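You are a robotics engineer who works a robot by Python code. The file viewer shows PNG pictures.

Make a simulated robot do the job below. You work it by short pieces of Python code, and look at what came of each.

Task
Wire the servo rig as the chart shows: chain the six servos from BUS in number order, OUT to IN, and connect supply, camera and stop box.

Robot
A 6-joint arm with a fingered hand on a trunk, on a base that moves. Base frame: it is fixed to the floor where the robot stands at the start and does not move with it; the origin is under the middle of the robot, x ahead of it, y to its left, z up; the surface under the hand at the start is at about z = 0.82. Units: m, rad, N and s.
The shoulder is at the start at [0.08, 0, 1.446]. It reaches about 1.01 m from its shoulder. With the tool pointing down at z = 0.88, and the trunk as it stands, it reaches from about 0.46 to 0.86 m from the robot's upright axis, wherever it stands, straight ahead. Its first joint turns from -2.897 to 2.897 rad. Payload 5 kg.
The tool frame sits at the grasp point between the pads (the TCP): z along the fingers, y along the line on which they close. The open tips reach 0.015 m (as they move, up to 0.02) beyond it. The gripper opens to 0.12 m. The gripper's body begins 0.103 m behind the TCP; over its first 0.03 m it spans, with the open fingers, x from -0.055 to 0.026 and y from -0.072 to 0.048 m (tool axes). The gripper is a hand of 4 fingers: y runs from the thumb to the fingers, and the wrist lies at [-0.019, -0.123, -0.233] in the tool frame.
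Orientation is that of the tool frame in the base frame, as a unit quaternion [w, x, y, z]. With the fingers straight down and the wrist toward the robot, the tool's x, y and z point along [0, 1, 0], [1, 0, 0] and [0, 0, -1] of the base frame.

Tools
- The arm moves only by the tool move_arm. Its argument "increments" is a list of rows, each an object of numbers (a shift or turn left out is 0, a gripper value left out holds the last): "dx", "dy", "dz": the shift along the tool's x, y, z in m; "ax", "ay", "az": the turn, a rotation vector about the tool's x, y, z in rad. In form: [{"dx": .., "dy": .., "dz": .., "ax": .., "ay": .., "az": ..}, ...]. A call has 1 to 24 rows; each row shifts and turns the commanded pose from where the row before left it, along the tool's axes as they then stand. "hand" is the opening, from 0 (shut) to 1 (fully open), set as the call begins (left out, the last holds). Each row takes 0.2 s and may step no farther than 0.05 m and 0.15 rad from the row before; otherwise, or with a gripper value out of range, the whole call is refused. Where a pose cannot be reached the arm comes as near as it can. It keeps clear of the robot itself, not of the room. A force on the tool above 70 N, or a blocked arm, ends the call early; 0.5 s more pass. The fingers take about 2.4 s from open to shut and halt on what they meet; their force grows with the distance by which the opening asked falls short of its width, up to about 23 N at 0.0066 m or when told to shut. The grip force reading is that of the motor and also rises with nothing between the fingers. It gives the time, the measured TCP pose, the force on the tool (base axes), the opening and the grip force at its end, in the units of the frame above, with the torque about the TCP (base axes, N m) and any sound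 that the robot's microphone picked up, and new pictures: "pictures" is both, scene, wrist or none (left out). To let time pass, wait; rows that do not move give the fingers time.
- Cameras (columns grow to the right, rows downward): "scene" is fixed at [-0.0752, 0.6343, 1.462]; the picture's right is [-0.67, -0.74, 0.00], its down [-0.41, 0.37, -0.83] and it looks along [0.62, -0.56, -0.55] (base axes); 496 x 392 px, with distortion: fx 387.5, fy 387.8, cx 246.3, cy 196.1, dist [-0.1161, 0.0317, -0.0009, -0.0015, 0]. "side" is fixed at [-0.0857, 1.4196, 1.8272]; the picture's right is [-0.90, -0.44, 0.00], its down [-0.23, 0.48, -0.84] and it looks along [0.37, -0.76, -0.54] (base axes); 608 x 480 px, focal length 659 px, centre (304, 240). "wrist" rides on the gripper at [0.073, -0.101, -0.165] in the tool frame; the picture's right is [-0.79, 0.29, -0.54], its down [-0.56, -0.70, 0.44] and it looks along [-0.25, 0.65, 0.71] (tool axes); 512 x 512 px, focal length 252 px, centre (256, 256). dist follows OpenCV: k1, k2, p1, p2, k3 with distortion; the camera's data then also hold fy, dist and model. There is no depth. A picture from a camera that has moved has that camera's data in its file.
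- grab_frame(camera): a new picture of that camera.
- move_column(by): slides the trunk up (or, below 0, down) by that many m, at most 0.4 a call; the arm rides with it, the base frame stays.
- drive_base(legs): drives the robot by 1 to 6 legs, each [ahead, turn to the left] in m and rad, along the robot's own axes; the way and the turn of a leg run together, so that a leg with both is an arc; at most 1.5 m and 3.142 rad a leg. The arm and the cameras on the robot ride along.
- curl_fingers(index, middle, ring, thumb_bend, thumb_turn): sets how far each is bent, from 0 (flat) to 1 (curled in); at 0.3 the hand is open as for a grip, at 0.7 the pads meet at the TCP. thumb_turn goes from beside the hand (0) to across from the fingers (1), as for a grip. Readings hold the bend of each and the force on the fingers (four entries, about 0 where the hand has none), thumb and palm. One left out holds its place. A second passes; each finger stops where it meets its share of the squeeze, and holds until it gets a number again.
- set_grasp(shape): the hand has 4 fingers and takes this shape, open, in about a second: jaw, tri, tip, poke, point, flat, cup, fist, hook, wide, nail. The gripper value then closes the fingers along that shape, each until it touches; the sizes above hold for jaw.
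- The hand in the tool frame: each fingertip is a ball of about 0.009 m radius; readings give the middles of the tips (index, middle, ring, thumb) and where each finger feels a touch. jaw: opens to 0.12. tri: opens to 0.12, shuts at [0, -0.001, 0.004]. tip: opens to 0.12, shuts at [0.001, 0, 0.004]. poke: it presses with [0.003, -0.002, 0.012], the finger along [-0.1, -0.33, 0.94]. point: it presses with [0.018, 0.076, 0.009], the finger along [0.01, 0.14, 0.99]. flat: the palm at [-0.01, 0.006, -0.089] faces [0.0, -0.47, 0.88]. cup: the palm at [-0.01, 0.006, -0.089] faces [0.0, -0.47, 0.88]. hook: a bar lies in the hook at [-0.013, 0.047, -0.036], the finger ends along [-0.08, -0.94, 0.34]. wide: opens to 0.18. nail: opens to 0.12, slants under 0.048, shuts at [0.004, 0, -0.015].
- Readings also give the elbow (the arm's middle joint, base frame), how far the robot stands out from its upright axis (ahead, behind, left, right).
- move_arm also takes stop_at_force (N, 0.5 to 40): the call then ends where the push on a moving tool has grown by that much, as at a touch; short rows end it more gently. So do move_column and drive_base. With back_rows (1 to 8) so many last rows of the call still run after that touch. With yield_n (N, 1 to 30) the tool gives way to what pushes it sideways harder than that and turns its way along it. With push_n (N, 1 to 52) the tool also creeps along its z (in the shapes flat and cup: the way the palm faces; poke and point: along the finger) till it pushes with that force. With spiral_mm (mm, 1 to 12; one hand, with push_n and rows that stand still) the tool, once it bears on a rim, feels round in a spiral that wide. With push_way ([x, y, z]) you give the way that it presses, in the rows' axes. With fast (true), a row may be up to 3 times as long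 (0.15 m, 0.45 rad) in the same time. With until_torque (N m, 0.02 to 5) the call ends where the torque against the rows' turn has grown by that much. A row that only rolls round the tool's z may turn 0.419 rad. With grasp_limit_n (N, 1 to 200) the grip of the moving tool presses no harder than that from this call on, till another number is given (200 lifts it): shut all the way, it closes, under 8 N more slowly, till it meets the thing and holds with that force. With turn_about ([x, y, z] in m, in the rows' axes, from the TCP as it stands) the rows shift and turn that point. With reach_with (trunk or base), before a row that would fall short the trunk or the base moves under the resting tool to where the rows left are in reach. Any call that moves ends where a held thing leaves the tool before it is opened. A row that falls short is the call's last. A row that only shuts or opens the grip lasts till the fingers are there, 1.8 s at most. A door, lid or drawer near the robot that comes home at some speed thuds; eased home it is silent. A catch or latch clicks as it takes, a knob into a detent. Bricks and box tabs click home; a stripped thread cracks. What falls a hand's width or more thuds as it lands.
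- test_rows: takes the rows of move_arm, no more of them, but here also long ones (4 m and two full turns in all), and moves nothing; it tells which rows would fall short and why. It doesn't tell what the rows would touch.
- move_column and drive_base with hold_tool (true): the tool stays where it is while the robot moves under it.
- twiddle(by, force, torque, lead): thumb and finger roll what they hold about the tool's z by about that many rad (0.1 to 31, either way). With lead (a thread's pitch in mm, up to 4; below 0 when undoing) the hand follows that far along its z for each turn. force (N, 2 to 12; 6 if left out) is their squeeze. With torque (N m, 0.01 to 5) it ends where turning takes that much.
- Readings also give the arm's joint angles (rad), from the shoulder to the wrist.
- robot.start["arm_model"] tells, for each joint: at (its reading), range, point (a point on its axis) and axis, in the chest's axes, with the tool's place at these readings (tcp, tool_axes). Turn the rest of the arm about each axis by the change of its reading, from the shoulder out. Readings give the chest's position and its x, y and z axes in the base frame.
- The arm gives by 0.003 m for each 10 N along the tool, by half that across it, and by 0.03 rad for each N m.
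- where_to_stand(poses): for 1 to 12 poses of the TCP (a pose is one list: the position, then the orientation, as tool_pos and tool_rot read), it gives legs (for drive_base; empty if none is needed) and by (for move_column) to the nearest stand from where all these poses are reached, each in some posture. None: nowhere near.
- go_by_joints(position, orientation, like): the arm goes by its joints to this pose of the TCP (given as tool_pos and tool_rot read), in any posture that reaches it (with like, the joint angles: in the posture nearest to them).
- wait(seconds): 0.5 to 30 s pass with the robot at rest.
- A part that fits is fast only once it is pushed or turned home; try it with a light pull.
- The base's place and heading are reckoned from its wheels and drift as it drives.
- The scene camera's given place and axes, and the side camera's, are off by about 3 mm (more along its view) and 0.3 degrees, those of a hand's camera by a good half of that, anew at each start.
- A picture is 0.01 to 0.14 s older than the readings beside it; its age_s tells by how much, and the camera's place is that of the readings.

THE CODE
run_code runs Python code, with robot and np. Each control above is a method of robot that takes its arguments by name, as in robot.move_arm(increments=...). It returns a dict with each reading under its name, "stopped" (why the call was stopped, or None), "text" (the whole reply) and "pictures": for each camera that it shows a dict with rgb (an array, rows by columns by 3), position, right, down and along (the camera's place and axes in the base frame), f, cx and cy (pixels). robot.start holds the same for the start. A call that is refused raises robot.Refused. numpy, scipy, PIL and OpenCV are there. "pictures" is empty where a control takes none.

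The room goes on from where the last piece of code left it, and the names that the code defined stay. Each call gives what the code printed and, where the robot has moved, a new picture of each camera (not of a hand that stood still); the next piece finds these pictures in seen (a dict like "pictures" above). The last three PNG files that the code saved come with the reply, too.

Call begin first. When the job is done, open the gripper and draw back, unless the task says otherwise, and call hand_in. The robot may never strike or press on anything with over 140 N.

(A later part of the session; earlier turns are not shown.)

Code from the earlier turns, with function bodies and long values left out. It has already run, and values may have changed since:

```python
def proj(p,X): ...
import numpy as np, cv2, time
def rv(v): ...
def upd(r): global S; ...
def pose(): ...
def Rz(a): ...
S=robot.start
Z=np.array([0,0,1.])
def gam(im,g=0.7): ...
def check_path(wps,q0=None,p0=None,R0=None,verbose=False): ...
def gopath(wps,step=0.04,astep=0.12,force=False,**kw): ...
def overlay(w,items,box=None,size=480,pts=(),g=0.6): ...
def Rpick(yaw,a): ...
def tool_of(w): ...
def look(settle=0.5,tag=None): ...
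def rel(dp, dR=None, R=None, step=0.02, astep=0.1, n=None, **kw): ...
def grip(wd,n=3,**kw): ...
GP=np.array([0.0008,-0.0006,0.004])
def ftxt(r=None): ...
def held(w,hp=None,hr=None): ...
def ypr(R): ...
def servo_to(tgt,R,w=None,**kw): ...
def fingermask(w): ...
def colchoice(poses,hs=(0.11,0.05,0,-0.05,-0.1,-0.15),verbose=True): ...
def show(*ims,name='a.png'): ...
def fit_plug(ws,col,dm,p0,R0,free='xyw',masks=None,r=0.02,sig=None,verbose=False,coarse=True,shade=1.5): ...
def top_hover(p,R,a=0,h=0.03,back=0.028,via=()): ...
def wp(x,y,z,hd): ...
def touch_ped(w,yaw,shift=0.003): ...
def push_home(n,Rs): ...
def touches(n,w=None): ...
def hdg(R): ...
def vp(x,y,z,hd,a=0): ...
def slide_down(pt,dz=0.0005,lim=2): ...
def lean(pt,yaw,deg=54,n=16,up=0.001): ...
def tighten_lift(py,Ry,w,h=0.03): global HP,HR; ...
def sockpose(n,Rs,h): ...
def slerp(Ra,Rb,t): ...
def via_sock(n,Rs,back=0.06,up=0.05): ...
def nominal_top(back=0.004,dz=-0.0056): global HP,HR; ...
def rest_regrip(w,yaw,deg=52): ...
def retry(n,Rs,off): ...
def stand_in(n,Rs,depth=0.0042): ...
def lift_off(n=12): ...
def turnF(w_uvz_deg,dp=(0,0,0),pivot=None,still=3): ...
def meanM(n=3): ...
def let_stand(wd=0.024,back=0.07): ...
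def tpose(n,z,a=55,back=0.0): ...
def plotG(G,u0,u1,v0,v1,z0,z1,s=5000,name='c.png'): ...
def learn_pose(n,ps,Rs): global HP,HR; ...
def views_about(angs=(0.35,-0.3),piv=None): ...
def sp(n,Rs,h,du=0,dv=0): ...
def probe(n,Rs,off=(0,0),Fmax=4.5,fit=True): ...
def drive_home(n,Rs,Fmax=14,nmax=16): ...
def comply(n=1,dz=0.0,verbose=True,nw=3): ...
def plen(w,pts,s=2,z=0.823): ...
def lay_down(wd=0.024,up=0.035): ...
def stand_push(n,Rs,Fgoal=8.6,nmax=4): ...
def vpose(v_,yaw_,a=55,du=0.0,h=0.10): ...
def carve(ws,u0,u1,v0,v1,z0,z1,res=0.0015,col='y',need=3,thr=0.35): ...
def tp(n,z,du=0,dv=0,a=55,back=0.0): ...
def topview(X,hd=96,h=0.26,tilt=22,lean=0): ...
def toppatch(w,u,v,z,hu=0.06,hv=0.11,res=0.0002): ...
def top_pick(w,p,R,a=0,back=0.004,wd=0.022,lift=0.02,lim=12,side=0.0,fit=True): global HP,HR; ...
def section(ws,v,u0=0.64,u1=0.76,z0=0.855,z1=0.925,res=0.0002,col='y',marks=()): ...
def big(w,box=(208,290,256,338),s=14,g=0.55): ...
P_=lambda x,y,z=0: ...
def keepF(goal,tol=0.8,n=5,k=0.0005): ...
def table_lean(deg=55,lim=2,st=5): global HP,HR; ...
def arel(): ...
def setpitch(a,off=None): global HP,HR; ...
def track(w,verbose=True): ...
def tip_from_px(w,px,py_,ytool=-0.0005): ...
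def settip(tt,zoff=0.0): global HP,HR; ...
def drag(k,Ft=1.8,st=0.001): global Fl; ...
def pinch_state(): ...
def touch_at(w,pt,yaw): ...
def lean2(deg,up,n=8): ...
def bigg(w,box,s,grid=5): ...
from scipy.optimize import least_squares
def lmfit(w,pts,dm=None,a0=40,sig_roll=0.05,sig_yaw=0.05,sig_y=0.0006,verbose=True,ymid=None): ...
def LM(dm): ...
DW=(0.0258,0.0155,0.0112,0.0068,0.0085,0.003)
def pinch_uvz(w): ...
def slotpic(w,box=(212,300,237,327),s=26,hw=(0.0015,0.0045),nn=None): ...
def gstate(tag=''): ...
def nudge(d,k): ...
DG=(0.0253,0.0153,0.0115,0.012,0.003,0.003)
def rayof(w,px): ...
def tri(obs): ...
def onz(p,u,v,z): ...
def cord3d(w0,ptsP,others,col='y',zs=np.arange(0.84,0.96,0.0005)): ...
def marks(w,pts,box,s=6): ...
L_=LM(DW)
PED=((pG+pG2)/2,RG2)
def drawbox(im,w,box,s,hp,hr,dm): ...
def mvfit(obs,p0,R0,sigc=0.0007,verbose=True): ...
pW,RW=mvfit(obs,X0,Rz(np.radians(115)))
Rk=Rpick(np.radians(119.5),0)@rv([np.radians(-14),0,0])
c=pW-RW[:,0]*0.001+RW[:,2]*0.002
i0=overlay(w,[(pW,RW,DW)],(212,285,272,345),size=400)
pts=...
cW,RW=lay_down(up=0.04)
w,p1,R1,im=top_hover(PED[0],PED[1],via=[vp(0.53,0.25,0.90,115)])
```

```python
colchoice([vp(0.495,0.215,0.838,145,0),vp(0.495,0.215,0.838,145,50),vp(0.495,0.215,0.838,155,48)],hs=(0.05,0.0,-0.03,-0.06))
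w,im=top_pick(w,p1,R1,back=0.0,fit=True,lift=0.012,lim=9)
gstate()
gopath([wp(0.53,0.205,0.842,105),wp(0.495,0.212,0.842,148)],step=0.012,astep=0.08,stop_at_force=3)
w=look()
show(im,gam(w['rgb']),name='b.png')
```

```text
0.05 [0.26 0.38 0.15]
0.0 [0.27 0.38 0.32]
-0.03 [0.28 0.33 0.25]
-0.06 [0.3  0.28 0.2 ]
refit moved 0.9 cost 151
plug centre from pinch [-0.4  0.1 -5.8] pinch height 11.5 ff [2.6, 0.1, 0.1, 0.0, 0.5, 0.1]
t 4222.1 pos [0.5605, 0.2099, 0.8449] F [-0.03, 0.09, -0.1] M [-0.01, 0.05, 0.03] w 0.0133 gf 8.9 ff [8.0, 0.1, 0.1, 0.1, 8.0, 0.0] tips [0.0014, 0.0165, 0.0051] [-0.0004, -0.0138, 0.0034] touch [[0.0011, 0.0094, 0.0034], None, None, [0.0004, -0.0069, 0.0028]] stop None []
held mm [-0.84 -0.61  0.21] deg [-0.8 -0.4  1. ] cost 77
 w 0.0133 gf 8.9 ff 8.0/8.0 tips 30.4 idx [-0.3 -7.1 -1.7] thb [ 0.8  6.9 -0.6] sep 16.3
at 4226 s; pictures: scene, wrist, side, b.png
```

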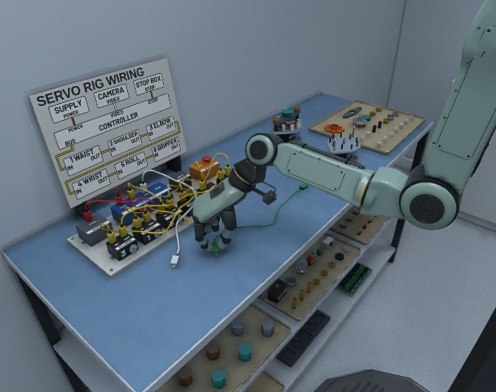

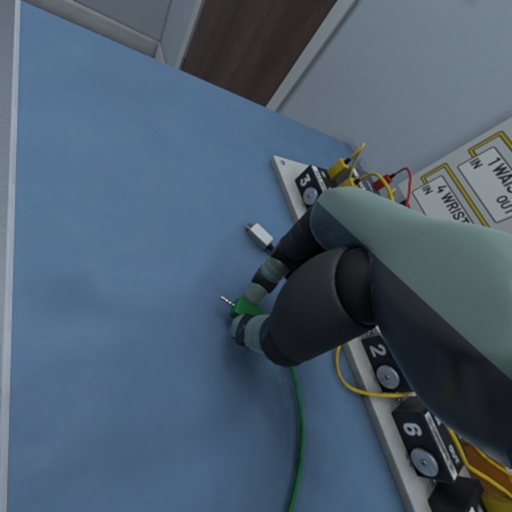

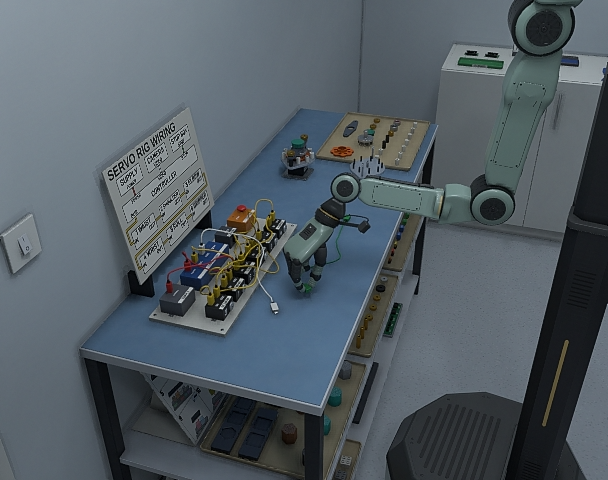

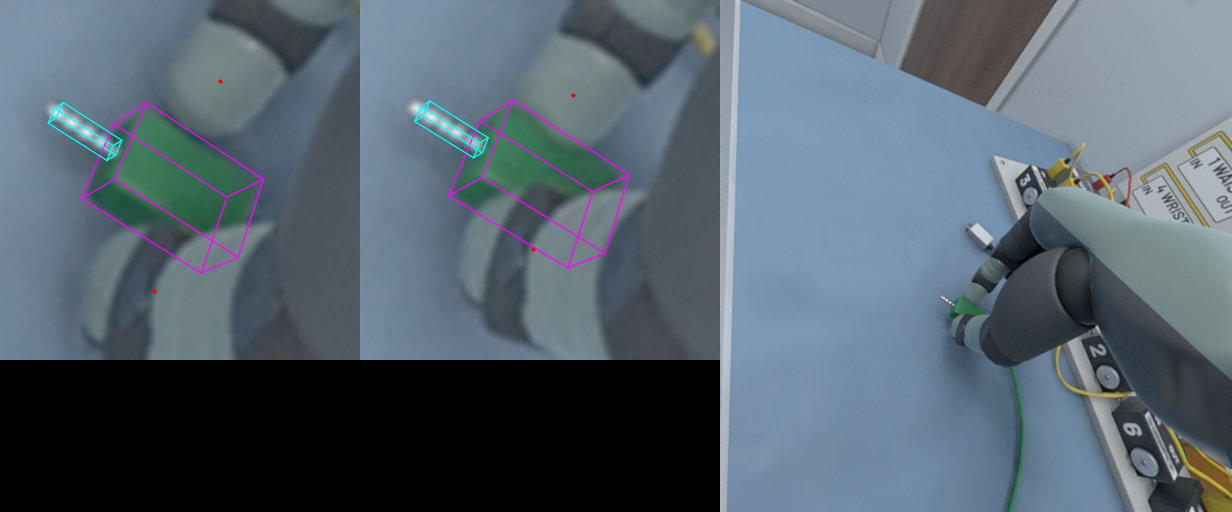

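```python
gopath([wp(0.505,0.205,0.836,170),wp(0.500,0.212,0.834,148)],step=0.01,astep=0.08,stop_at_force=3)
cG,RG=lay_down(up=0.03)
print(cG,ypr(RG),pose()[0])
gopath([vp(0.525,0.195,0.868,146)],step=0.015)
w=look()
pG,RG,c=fit_plug([w],'g',DG,cG,Rz(np.radians(146)),masks=[fingermask(w)])
print(pG,ypr(RG),c); PED=(pG,RG)
pW,RW,c=fit_plug([w],'w',DW,np.array([0.538,0.305,0.8266]),Rz(np.radians(135)),masks=[fingermask(w)])
print(pW,ypr(RW),c)
show(overlay(w,[PED+(DG,)],size=360),overlay(w,[(pW,RW,DW)],size=360),name='b.png')
```

```text
[0.5006 0.2125 0.8265] [148.1545  -0.1071   0.0361] [0.5017 0.2123 0.8661]
[0.4996 0.2098 0.8265] [117.4565  -0.       0.    ] 35.90876771443643
[0.5392 0.3027 0.8266] [134.3227  -0.       0.    ] 46.977502345744206
at 4236 s; pictures: scene, wrist, side, b.png
```

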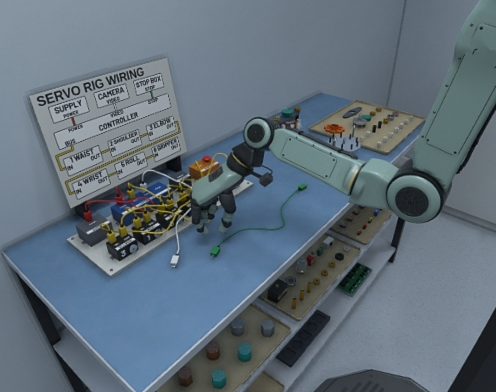

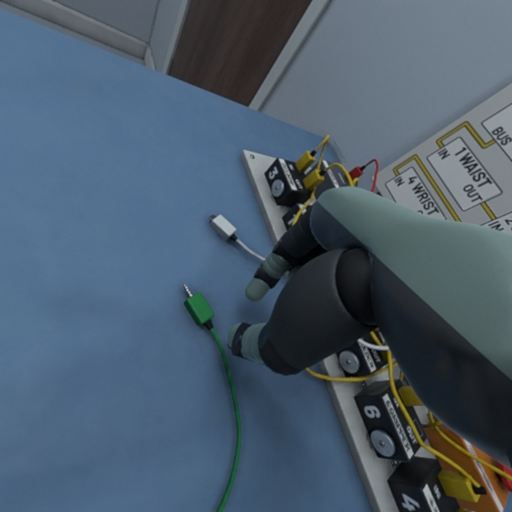

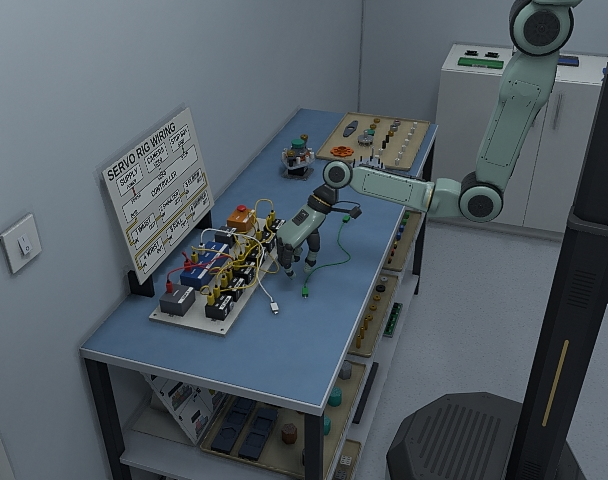

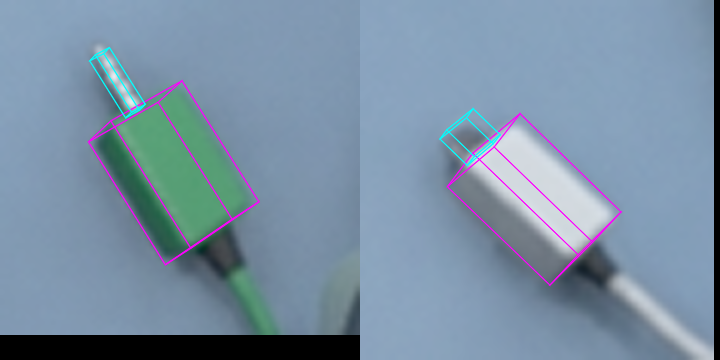

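```python
COL='w'; DM=DW
w,p1,R1,im=top_hover(pW,RW,via=[vp(0.53,0.24,0.885,140)])
p1=p1+R1[:,1]*0.0008
w,im2=top_pick(w,p1,R1,back=0.002,fit=False,lift=0.025,lim=8)
gstate()
gopath([wp(0.50,0.27,0.862,140),wp(0.49,0.215,0.862,150),wp(0.512,0.20,0.86,142)],step=0.012,astep=0.08,stop_at_force=3)
w=look(); gstate()
show(im,im2,name='a.png'); show(bigg(w,(200,280,272,345),12),gam(w['rgb']),name='b.png')
```

```text
plug [0.541  0.3043 0.8266] [131.3  -0.    0. ] moved 2.4 cost 97
plug centre from pinch [ 0.9 -1.  -5.7] pinch height 11.3 ff [1.8, 0.1, 0.0, 0.1, 0.1, 0.1]
t 4251.4 pos [0.5409, 0.3027, 0.8591] F [0.03, -0.12, 0.13] M [0.04, 0.03, -0.03] w 0.0121 gf 7.9 ff [7.5, 0.1, 0.1, 0.1, 7.4, 0.0] tips [0.0018, 0.0125, 0.0047] [-0.001, -0.0173, 0.0032] touch [[0.0017, 0.0072, 0.0046], None, None, [0.0011, -0.0088, 0.003]] stop None []
 w 0.0121 gf 7.9 ff 7.5/7.4 tips 30.0 idx [-0.1 -5.3 -0.1] thb [ 2.1  8.5 -0.2] sep 16.1
 w 0.0121 gf 8.4 ff 7.6/7.4 tips 30.0 idx [ 0.6 -5.1  0.6] thb [ 1.8  7.4 -0.6] sep 17.6
at 4258 s; pictures: scene, wrist, side, a.png, b.png
```

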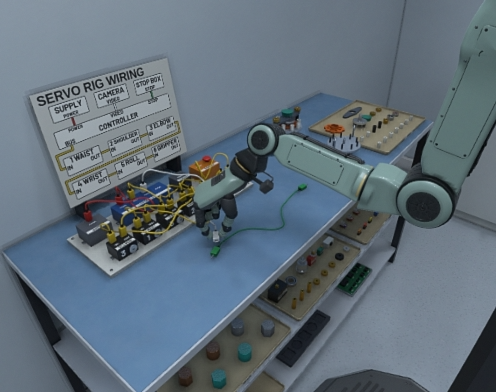

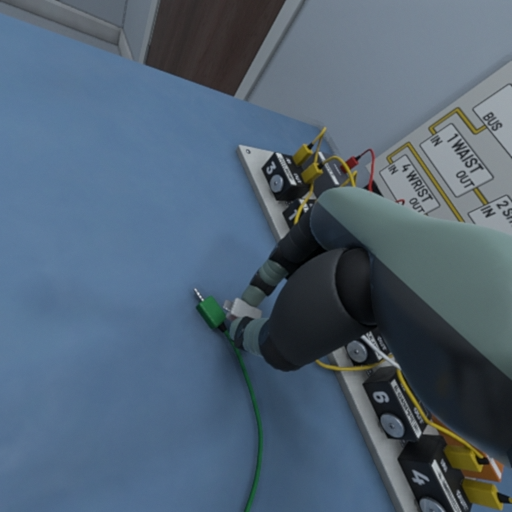

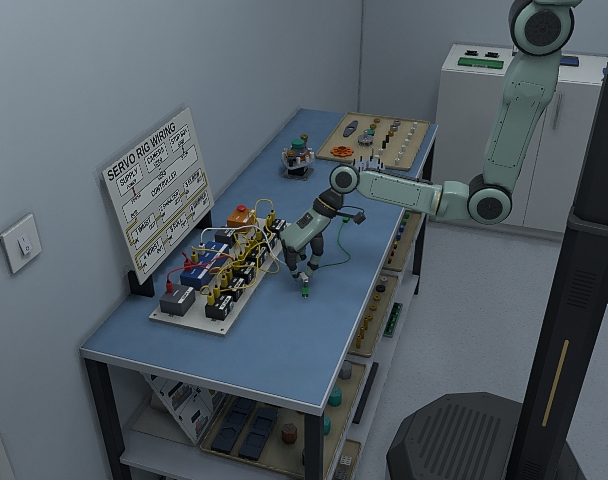

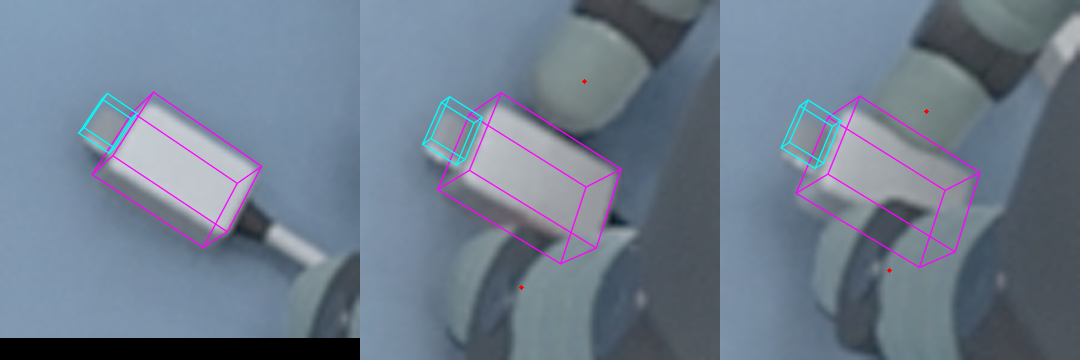

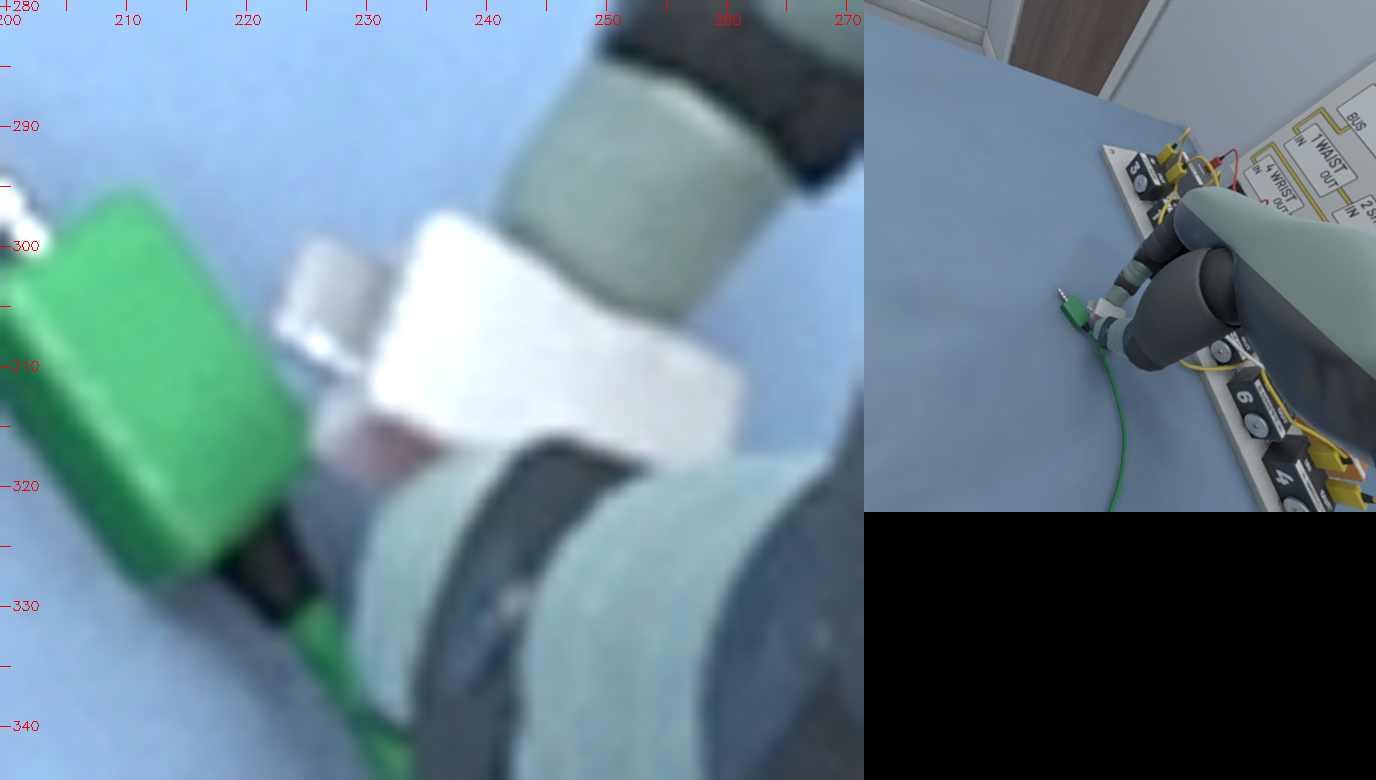

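```python
pts=[(L_['ff'],(235.6,296.2)),(L_['fn'],(229.5,312.5)),(L_['fnb'],(224.5,316.8)),(L_['rf'],(262,310.8)),(L_['tf'],(225.5,298.5)),(L_['tn'],(222.3,306.3))]
for ym in (-0.0012,-0.002,-0.0026):
    HP,HR=lmfit(w,pts,ymid=ym,sig_y=0.0004,sig_yaw=0.1,sig_roll=0.1,a0=0)
    print((HR.T@(HP-GP))*1000,ypr(held(w)[1]))
    if (HR.T@(HP-GP))[2]>-0.006: break
pG,RG,c=fit_plug([w],'g',DG,PED[0],PED[1],masks=[fingermask(w)],coarse=False); print(pG,ypr(RG),c)
PED=((pG+PED[0])/2,RG)
yaw=np.radians(142)
w,pt,im=touch_ped(w,yaw,shift=0.001)
i0=bigg(w,(212,285,272,345),7)
grip(0.021,5)
w=look(); gstate()
show(i0,bigg(w,(212,285,272,345),7),name='b.png')
```

```text
centre from tips-mid [ 1.8 -0.3 -7.3] a_rel 4.6 roll 1.1 yaw 1.4 res px [ 0.4  0.1  0.3  0.  -0.4  0.4  0.4  0.1 -0.1 -0.7 -0.6  0.3]
[ 1.4111  0.2816 -7.2888] [142.7567   4.7775   1.3072]
centre from tips-mid [ 2.1 -0.4 -6. ] a_rel 4.1 roll 1.6 yaw 1.5 res px [ 0.4  0.   0.4  0.1 -0.5  0.5  0.5  0.1 -0.2 -0.8 -0.6  0.2]
[ 1.7505  1.0085 -6.0357] [142.9015   4.2861   1.76  ]
centre from tips-mid [ 2.4 -0.5 -5.1] a_rel 3.8 roll 2.0 yaw 1.6 res px [ 0.4 -0.   0.4  0.1 -0.6  0.6  0.6  0.2 -0.3 -0.8 -0.7  0.2]
[ 2.0187  1.5558 -5.1204] [143.0028   3.9255   2.1489]
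[0.5005 0.2104 0.8265] [118.0703  -0.       0.    ] 52.17686099526756
set down at [0.1 0.1 0. ] [7.7, 0.1, 0.0, 0.0, 7.7, 0.0]
 w 0.0206 gf 0.1 ff 0.0/0.0 tips 40.4
at 4266 s; pictures: scene, wrist, side, b.png
```

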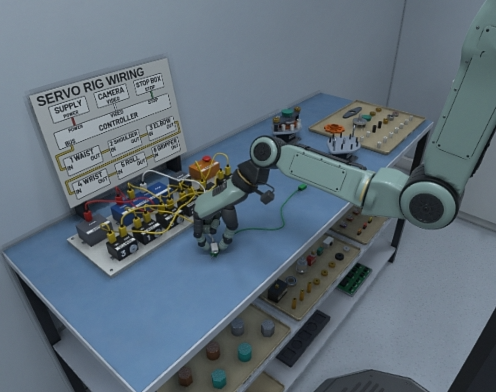

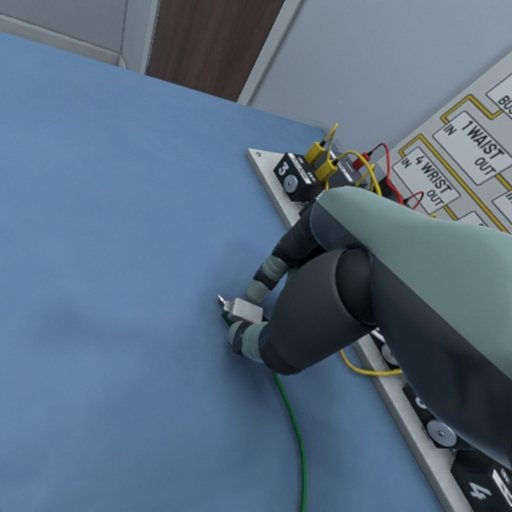

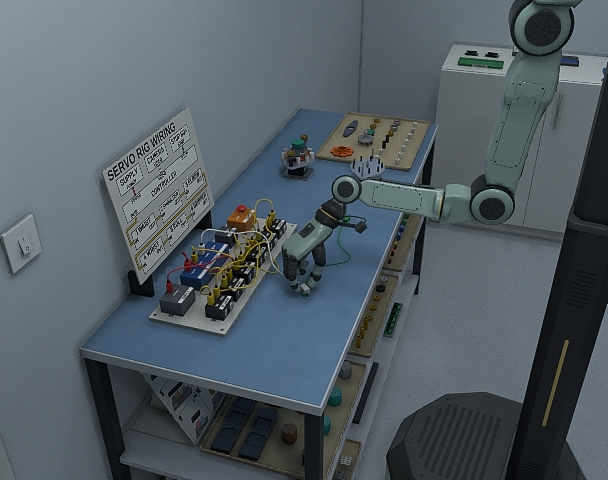

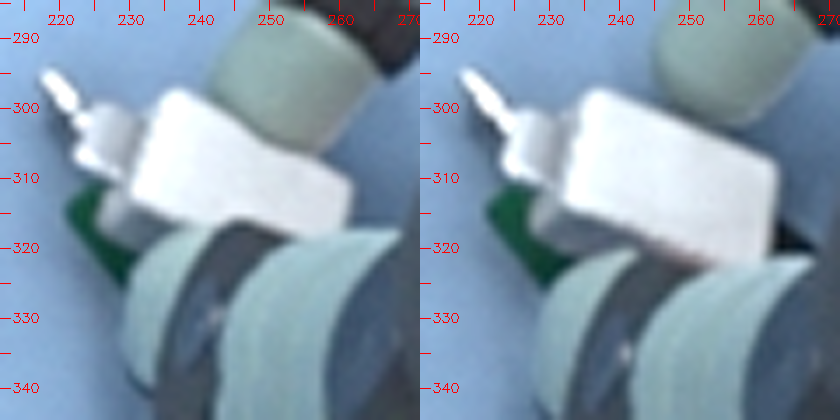

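```python
def flatfit(w,pts,z,p0,yaw0,free_tilt=False):
    P=np.array([q[0] for q in pts]); X=np.array([q[1] for q in pts],float)
    def mk(x): return np.array([p0[0]+x[0],p0[1]+x[1],z]),Rz(yaw0+x[2])@rv([x[3],x[4],0])
    def f(x):
        p,R=mk(x); return np.r_[((proj(w,p+P@R.T)-X)/0.4).ravel(),x[3:]/(0.1 if free_tilt else 0.005)]
    s=least_squares(f,np.zeros(5),x_scale=[0.001,0.001,0.05,0.05,0.05]); p,R=mk(s.x)
    print(p.round(4),ypr(R).round(1),'res',(s.fun[:-2]*0.4).round(1)); return p,R
pts=[(L_['ff'],(236.7,296.5)),(L_['fn'],(231.3,313)),(L_['fnb'],(226.5,317)),(L_['rf'],(263,307.5)),(L_['tf'],(226,299.5)),(L_['tn'],(223.2,307.5))]
pW,RW=flatfit(w,pts,0.8381,pt,yaw)
yw=np.radians(ypr(RW)[0]); d=RW[:,0]
grip(0.026,3)
cP=pW-d*0.003+Z*0.003
ims=[]
for a_ in (20,34):
    Rk=Rpick(yw-np.radians(3),np.radians(a_))
    servo_to(cP-Rk@GP,Rk,w,step=0.004,astep=0.06)
    w=look(); gstate(str(a_)); ims.append(overlay(w,[(pW,RW,DW)],(212,280,282,350),size=500))
show(*ims,name='b.png')
```

```text
[0.5014 0.2118 0.8381] [148.1   0.1  -0. ] res [-0.4 -0.6  0.8  0.2 -0.4  0.9  0.4  0.3 -0.3 -1.1 -0.1  0.2]
20 w 0.0242 gf 0.0 ff 0.0/0.0 tips 44.1
34 w 0.0242 gf 0.1 ff 0.0/0.0 tips 44.1
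at 4270 s; pictures: scene, wrist, side, b.png
```

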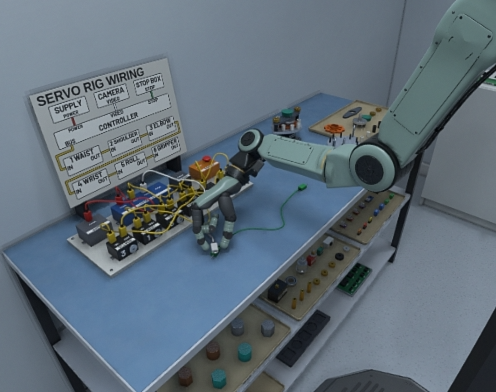

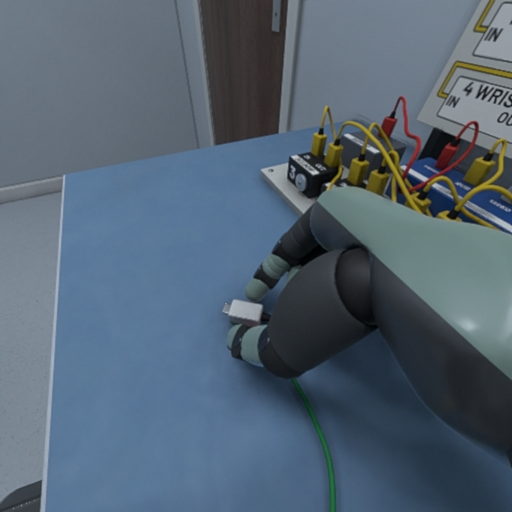

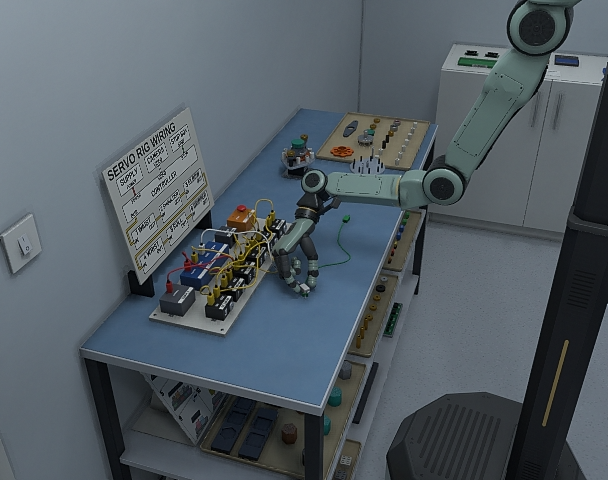

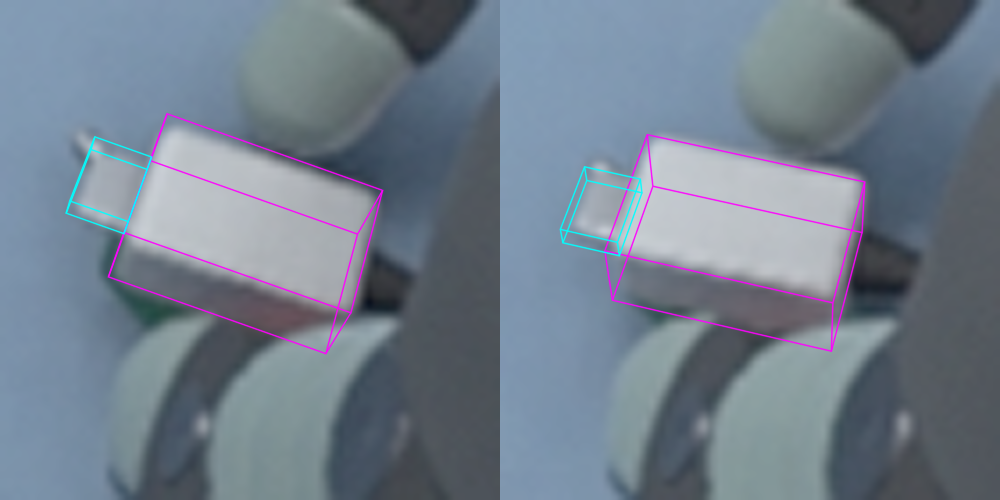

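```python
Rk=Rpick(yw-np.radians(6),np.radians(46))
cP=pW-d*0.003+Z*0.001
print(check_path([(cP-Rk@GP,Rk)]))
servo_to(cP-Rk@GP,Rk,w,step=0.003,astep=0.05,stop_at_force=2.5)
w=look(); gstate(); ftxt()
p,R=tool_of(w); print('pinch in plug frame',(RW.T@(p+R@GP-pW))*1000)
show(overlay(w,[(pW,RW,DW)],(212,280,282,350),size=500),bigg(w,(212,285,272,345),14),name='b.png')
```

```text
(2.1119201629567056e-09, np.float64(0.14258920999299107), np.float64(0.9503719972113629), array([ 0.002 ,  0.3656,  0.    ,  0.9028,  0.9802, -1.4866, -0.8339]))
 w 0.0242 gf 0.1 ff 0.1/0.1 tips 44.1
t 4272.2 pos [0.5068, 0.2076, 0.8418] F [0.1, -0.18, 0.03] M [-0.02, 0.0, -0.02] w 0.0242 gf 0.1 ff [0.1, 0.0, 0.0, 0.0, 0.1, 0.1] tips [0.0008, 0.0204, 0.0047] [0.0001, -0.0236, 0.0025] touch None stop None []
pinch in plug frame [-3.2937  0.8271  0.7343]
at 4272 s; pictures: scene, wrist, side, b.png
```

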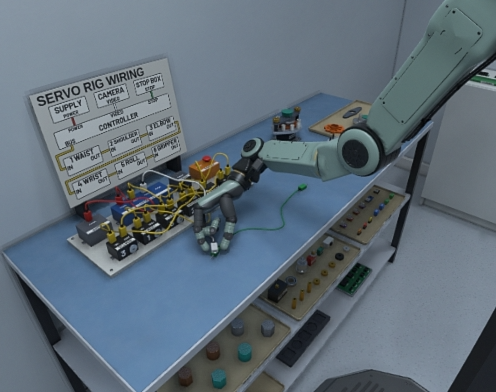

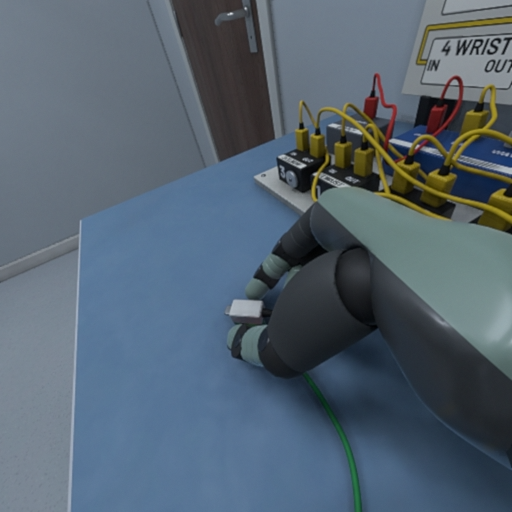

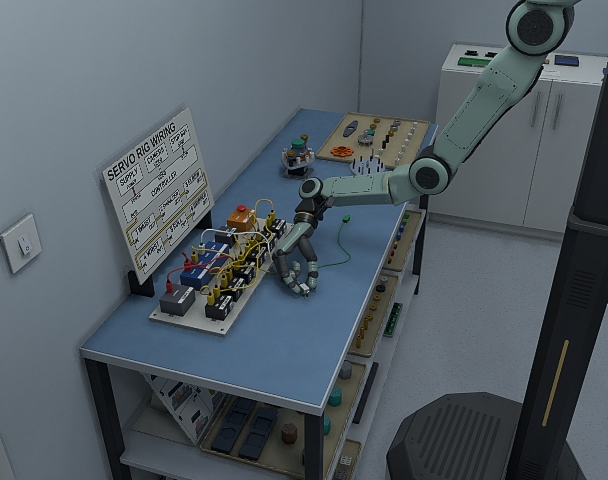

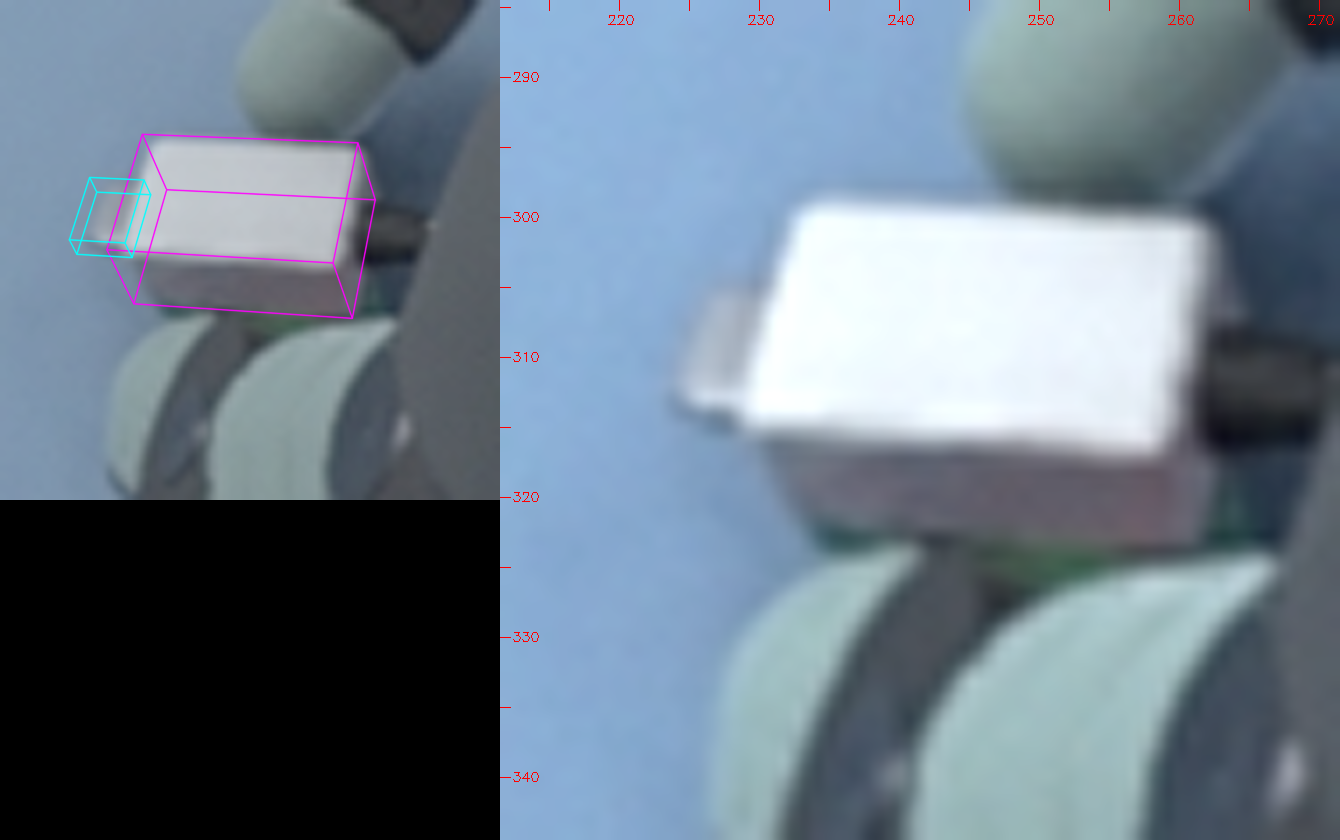

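```python
pts=[(L_['ff'],(232.8,298.3)),(L_['fn'],(228.2,315)),(L_['rf'],(262.3,299.8)),(L_['rn'],(259.3,317)),(L_['fnb'],(234,322.8)),(L_['tf'],(226.5,305)),(L_['tn'],(224,313))]
pW,RW=flatfit(w,pts,0.8381,pW,yw,free_tilt=True)
p,R=tool_of(w); off=RW.T@(p+R@GP-pW); print('pinch in plug frame',off*1000)
rel(RW@(np.array([-0.0035,0.0,-0.0005])-off),step=0.002)
w=look(); p,R=tool_of(w); print('pinch in plug frame',(RW.T@(p+R@GP-pW))*1000)
HPr=R.T@(pW-p); HRr=R.T@RW; print('HP rest',HPr)
for lim in (2,5,8,11):
    upd(robot.move_arm(increments=[{}]*(7 if lim==2 else 3),hand=0,grasp_limit_n=lim)); gstate(str(lim))
w=look(); i0=bigg(w,(212,285,272,345),7)
rel(Z*0.025,step=0.004)
w=look(); gstate('lifted'); ftxt()
show(i0,bigg(w,(216,294,266,330),20),name='b.png')
```

```text
[0.5028 0.2109 0.8381] [145.9   4.6  -3.9] res [ 0.6  0.3  0.1  0.4  0.5 -0.5 -0.3 -0.1 -0.8 -0.6  0.2 -0.3 -0.2  0.7]
pinch in plug frame [-1.7072  0.7654  0.6544]
pinch in plug frame [-3.6225  0.401  -0.5264]
HP rest [ 0.0035 -0.0005  0.0065]
2 w 0.0073 gf 2.2 ff 4.6/4.2 tips 30.6 idx [-0.6 -6.9  0.4] thb [-0.1  6.9  1.2] sep 16.8
5 w 0.0080 gf 2.5 ff 5.3/5.0 tips 30.6 idx [-1.2 -6.5  0.2] thb [-0.7  8.7  0.7] sep 15.4
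8 w 0.0040 gf 4.2 ff 6.0/6.1 tips 30.5 idx [-0.9 -6.8  0.4] thb [-0.5  8.4  0.3] sep 15.3
11 w 0.0050 gf 4.4 ff 7.6/7.4 tips 29.8 idx [-2.1 -5.5  0.2] thb [-0.5  8.   1.1] sep 16.3
lifted w 0.0050 gf 4.7 ff 7.0/7.0 tips 29.7 idx [-2.  -5.5 -1.4] thb [0.7 7.7 1.5] sep 16.3
t 4280.3 pos [0.5088, 0.2067, 0.8656] F [-0.26, 0.11, -0.04] M [0.02, -0.04, 0.0] w 0.005 gf 4.7 ff [7.0, 0.0, 0.0, 0.0, 7.0, 0.1] tips [0.0026, 0.0118, 0.0062] [-0.0012, -0.0176, 0.004] touch [[0.0006, 0.0063, 0.0048], None, None, [-0.0005, -0.0099, 0.0055]] stop None []
at 4280 s; pictures: scene, wrist, side, b.png
```

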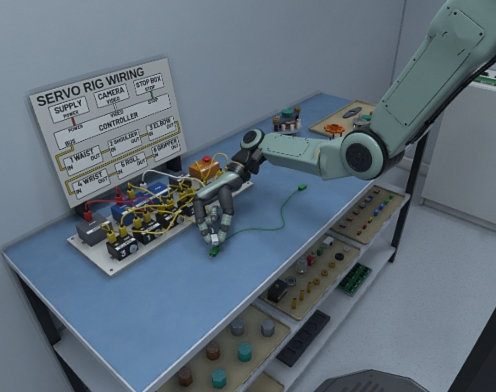

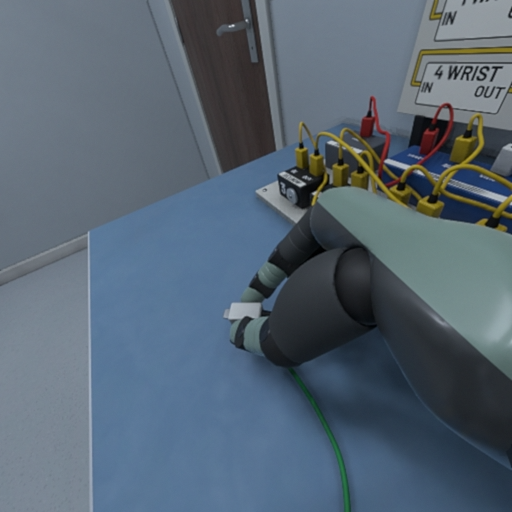

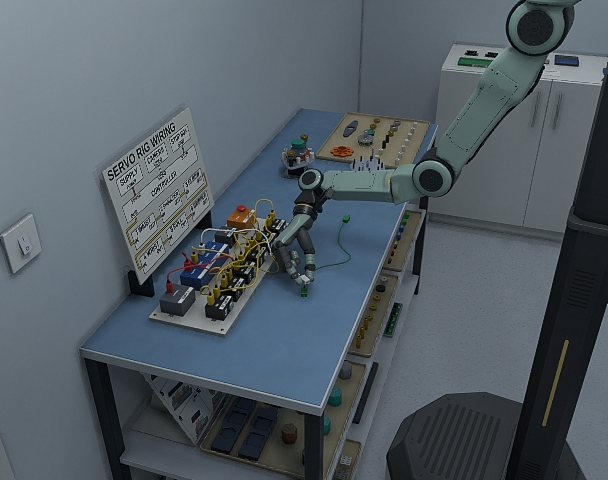

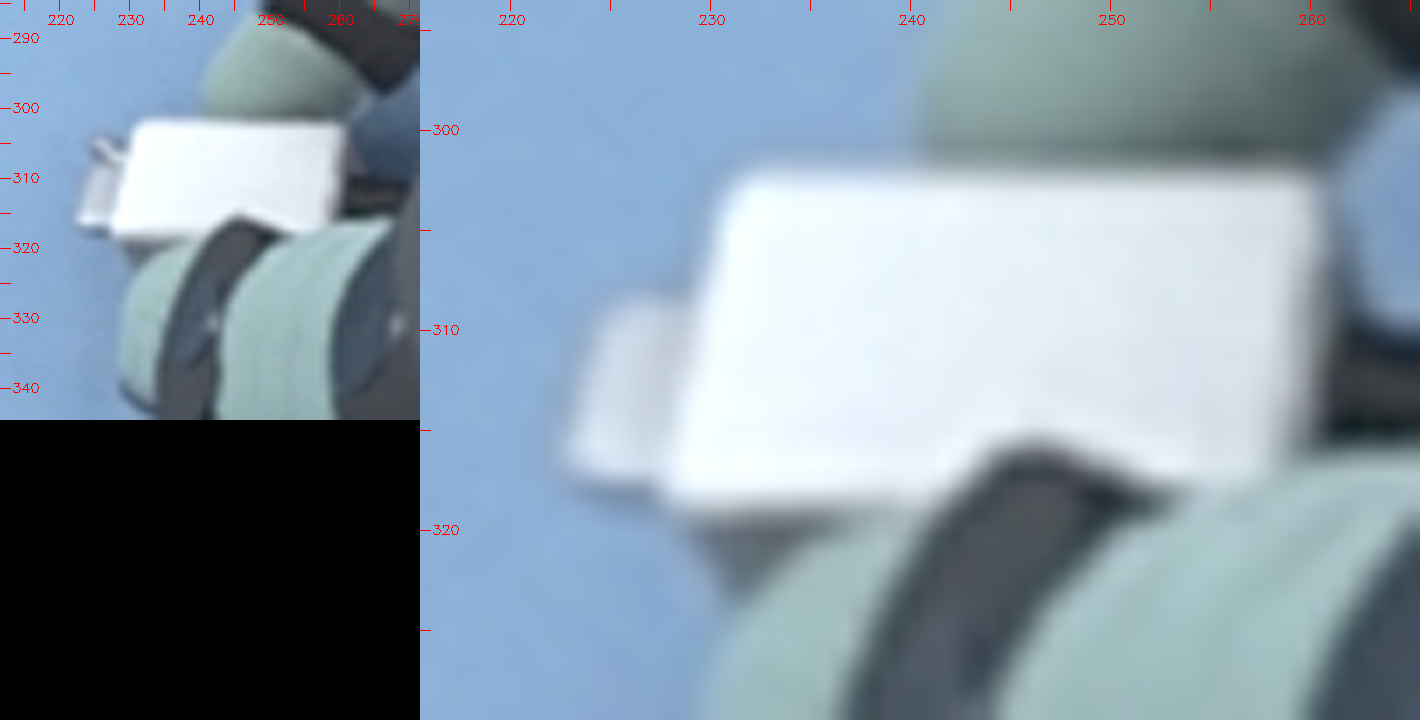

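```python
for lim in (11,11):
    r=upd(robot.move_arm(increments=[{}]*6,hand=0,grasp_limit_n=lim)); gstate(str(lim))
print(r['text'][:900])
w=look()
show(bigg(w,(216,294,266,330),20),name='b.png')
```

```text
11 w 0.0050 gf 4.9 ff 7.1/7.0 tips 29.7 idx [-1.8 -6.1 -1. ] thb [0.8 7.5 0.5] sep 15.9
11 w 0.0050 gf 4.9 ff 7.0/6.9 tips 29.7 idx [-1.3 -6.2 -1.3] thb [1.3 7.2 0.4] sep 16.1
time: 4282.9
tool_pos: [0.5089, 0.2067, 0.8655]
tool_rot: [-0.371, 0.3, 0.869, 0.128]
contact_force: [0.2, 0.5, 0.1]
mean force: [0.33, -0.2, 0.03]
moment: [0.03, 0.03, 0.0]
gripper_width: 0.005
gripper_force: 4.9
shape: tip
bend: [0.65, 0.99, 1.0, 0.67, 1.0]
finger forces: [7.0, 0.1, 0.1, 0.0, 6.9, 0.1]
fingertips: [[0.0026, 0.0118, 0.0062], [-0.0123, -0.0031, -0.0669], [-0.0328, -0.006, -0.0756], [-0.0012, -0.0176, 0.004]]
touch: [[0.0013, 0.0056, 0.0049], -, -, [0.0001, -0.0104, 0.0044]]
joint angles: [0.002, 0.339, 0.0, 1.019, 0.976, -1.536, -0.754]
elbow: [0.2506, 0.0015, 1.1225]
joints allow a turn about the tool's z of: [2.618, -0.349]
trunk travel left (down, up): [-0.773, 0.067]
robot x, y, heading: [0.0026, -0.0001, -0.0]
stands out: [0.624, 0.296, 0.338, 0.338]
chest position: [-0.0002, 0.0013, 1.4937]
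chest axes: [[1.0, 0.0, -0.0001], [0.0, 1.0, 0.0], [0.0001, 0.0, 1.0]]
at 4283 s; pictures: scene, wrist, side, b.png
```

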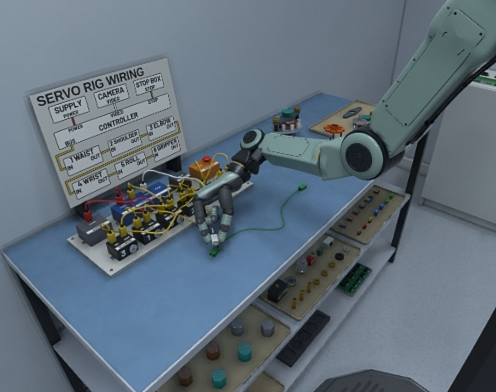

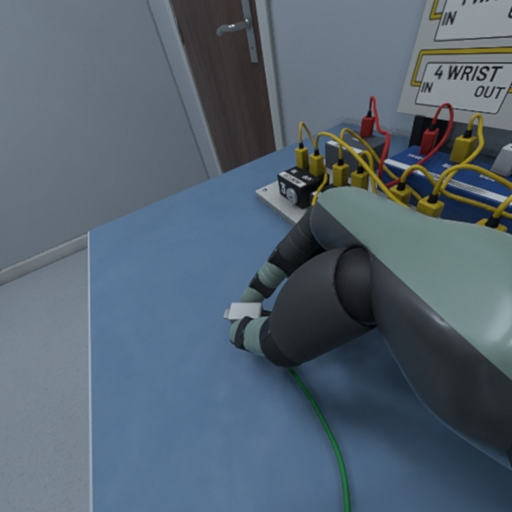

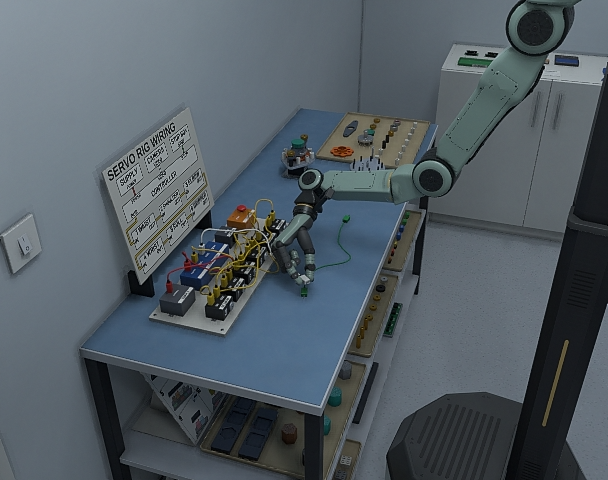

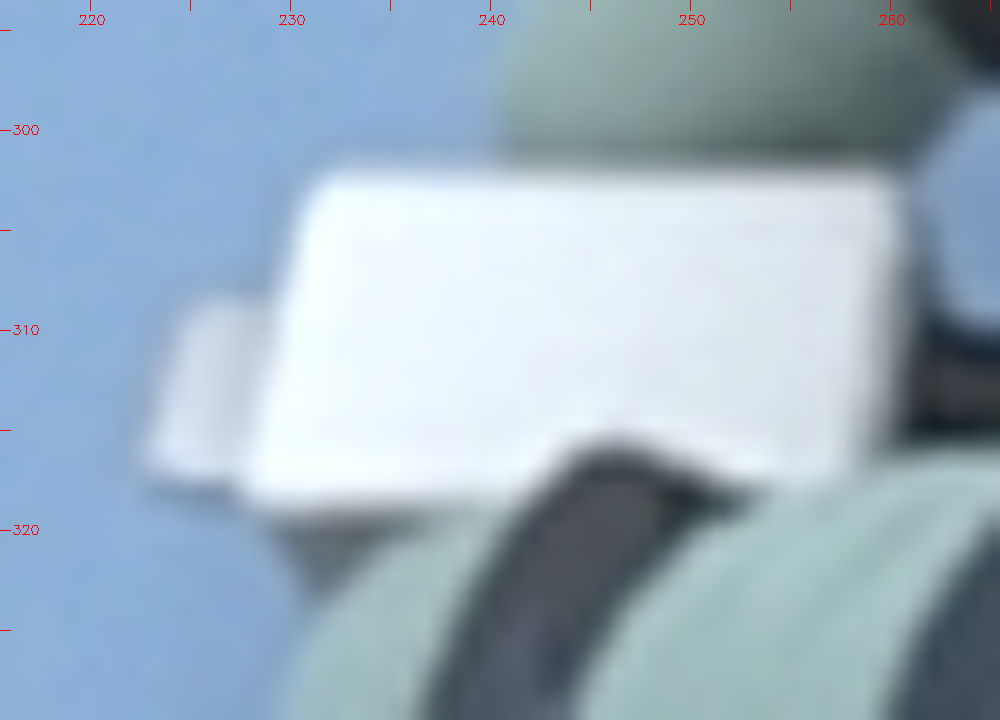

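```python
for lim in (14,18):
    r=upd(robot.move_arm(increments=[{}]*5,hand=0,grasp_limit_n=lim)); gstate(str(lim))
    if S['finger forces'][0]>9: break
w=look()
show(bigg(w,(216,294,266,330),20),name='b.png')
```

```text
14 w 0.0049 gf 6.7 ff 8.9/8.8 tips 29.7 idx [-1.3 -5.6 -1.5] thb [1.1 7.6 1.1] sep 16.3
18 w 0.0027 gf 8.3 ff 9.9/10.0 tips 29.2 idx [-1.1 -5.5 -0.6] thb [0.7 6.9 1.5] sep 16.6
at 4286 s; pictures: scene, wrist, side, b.png
```

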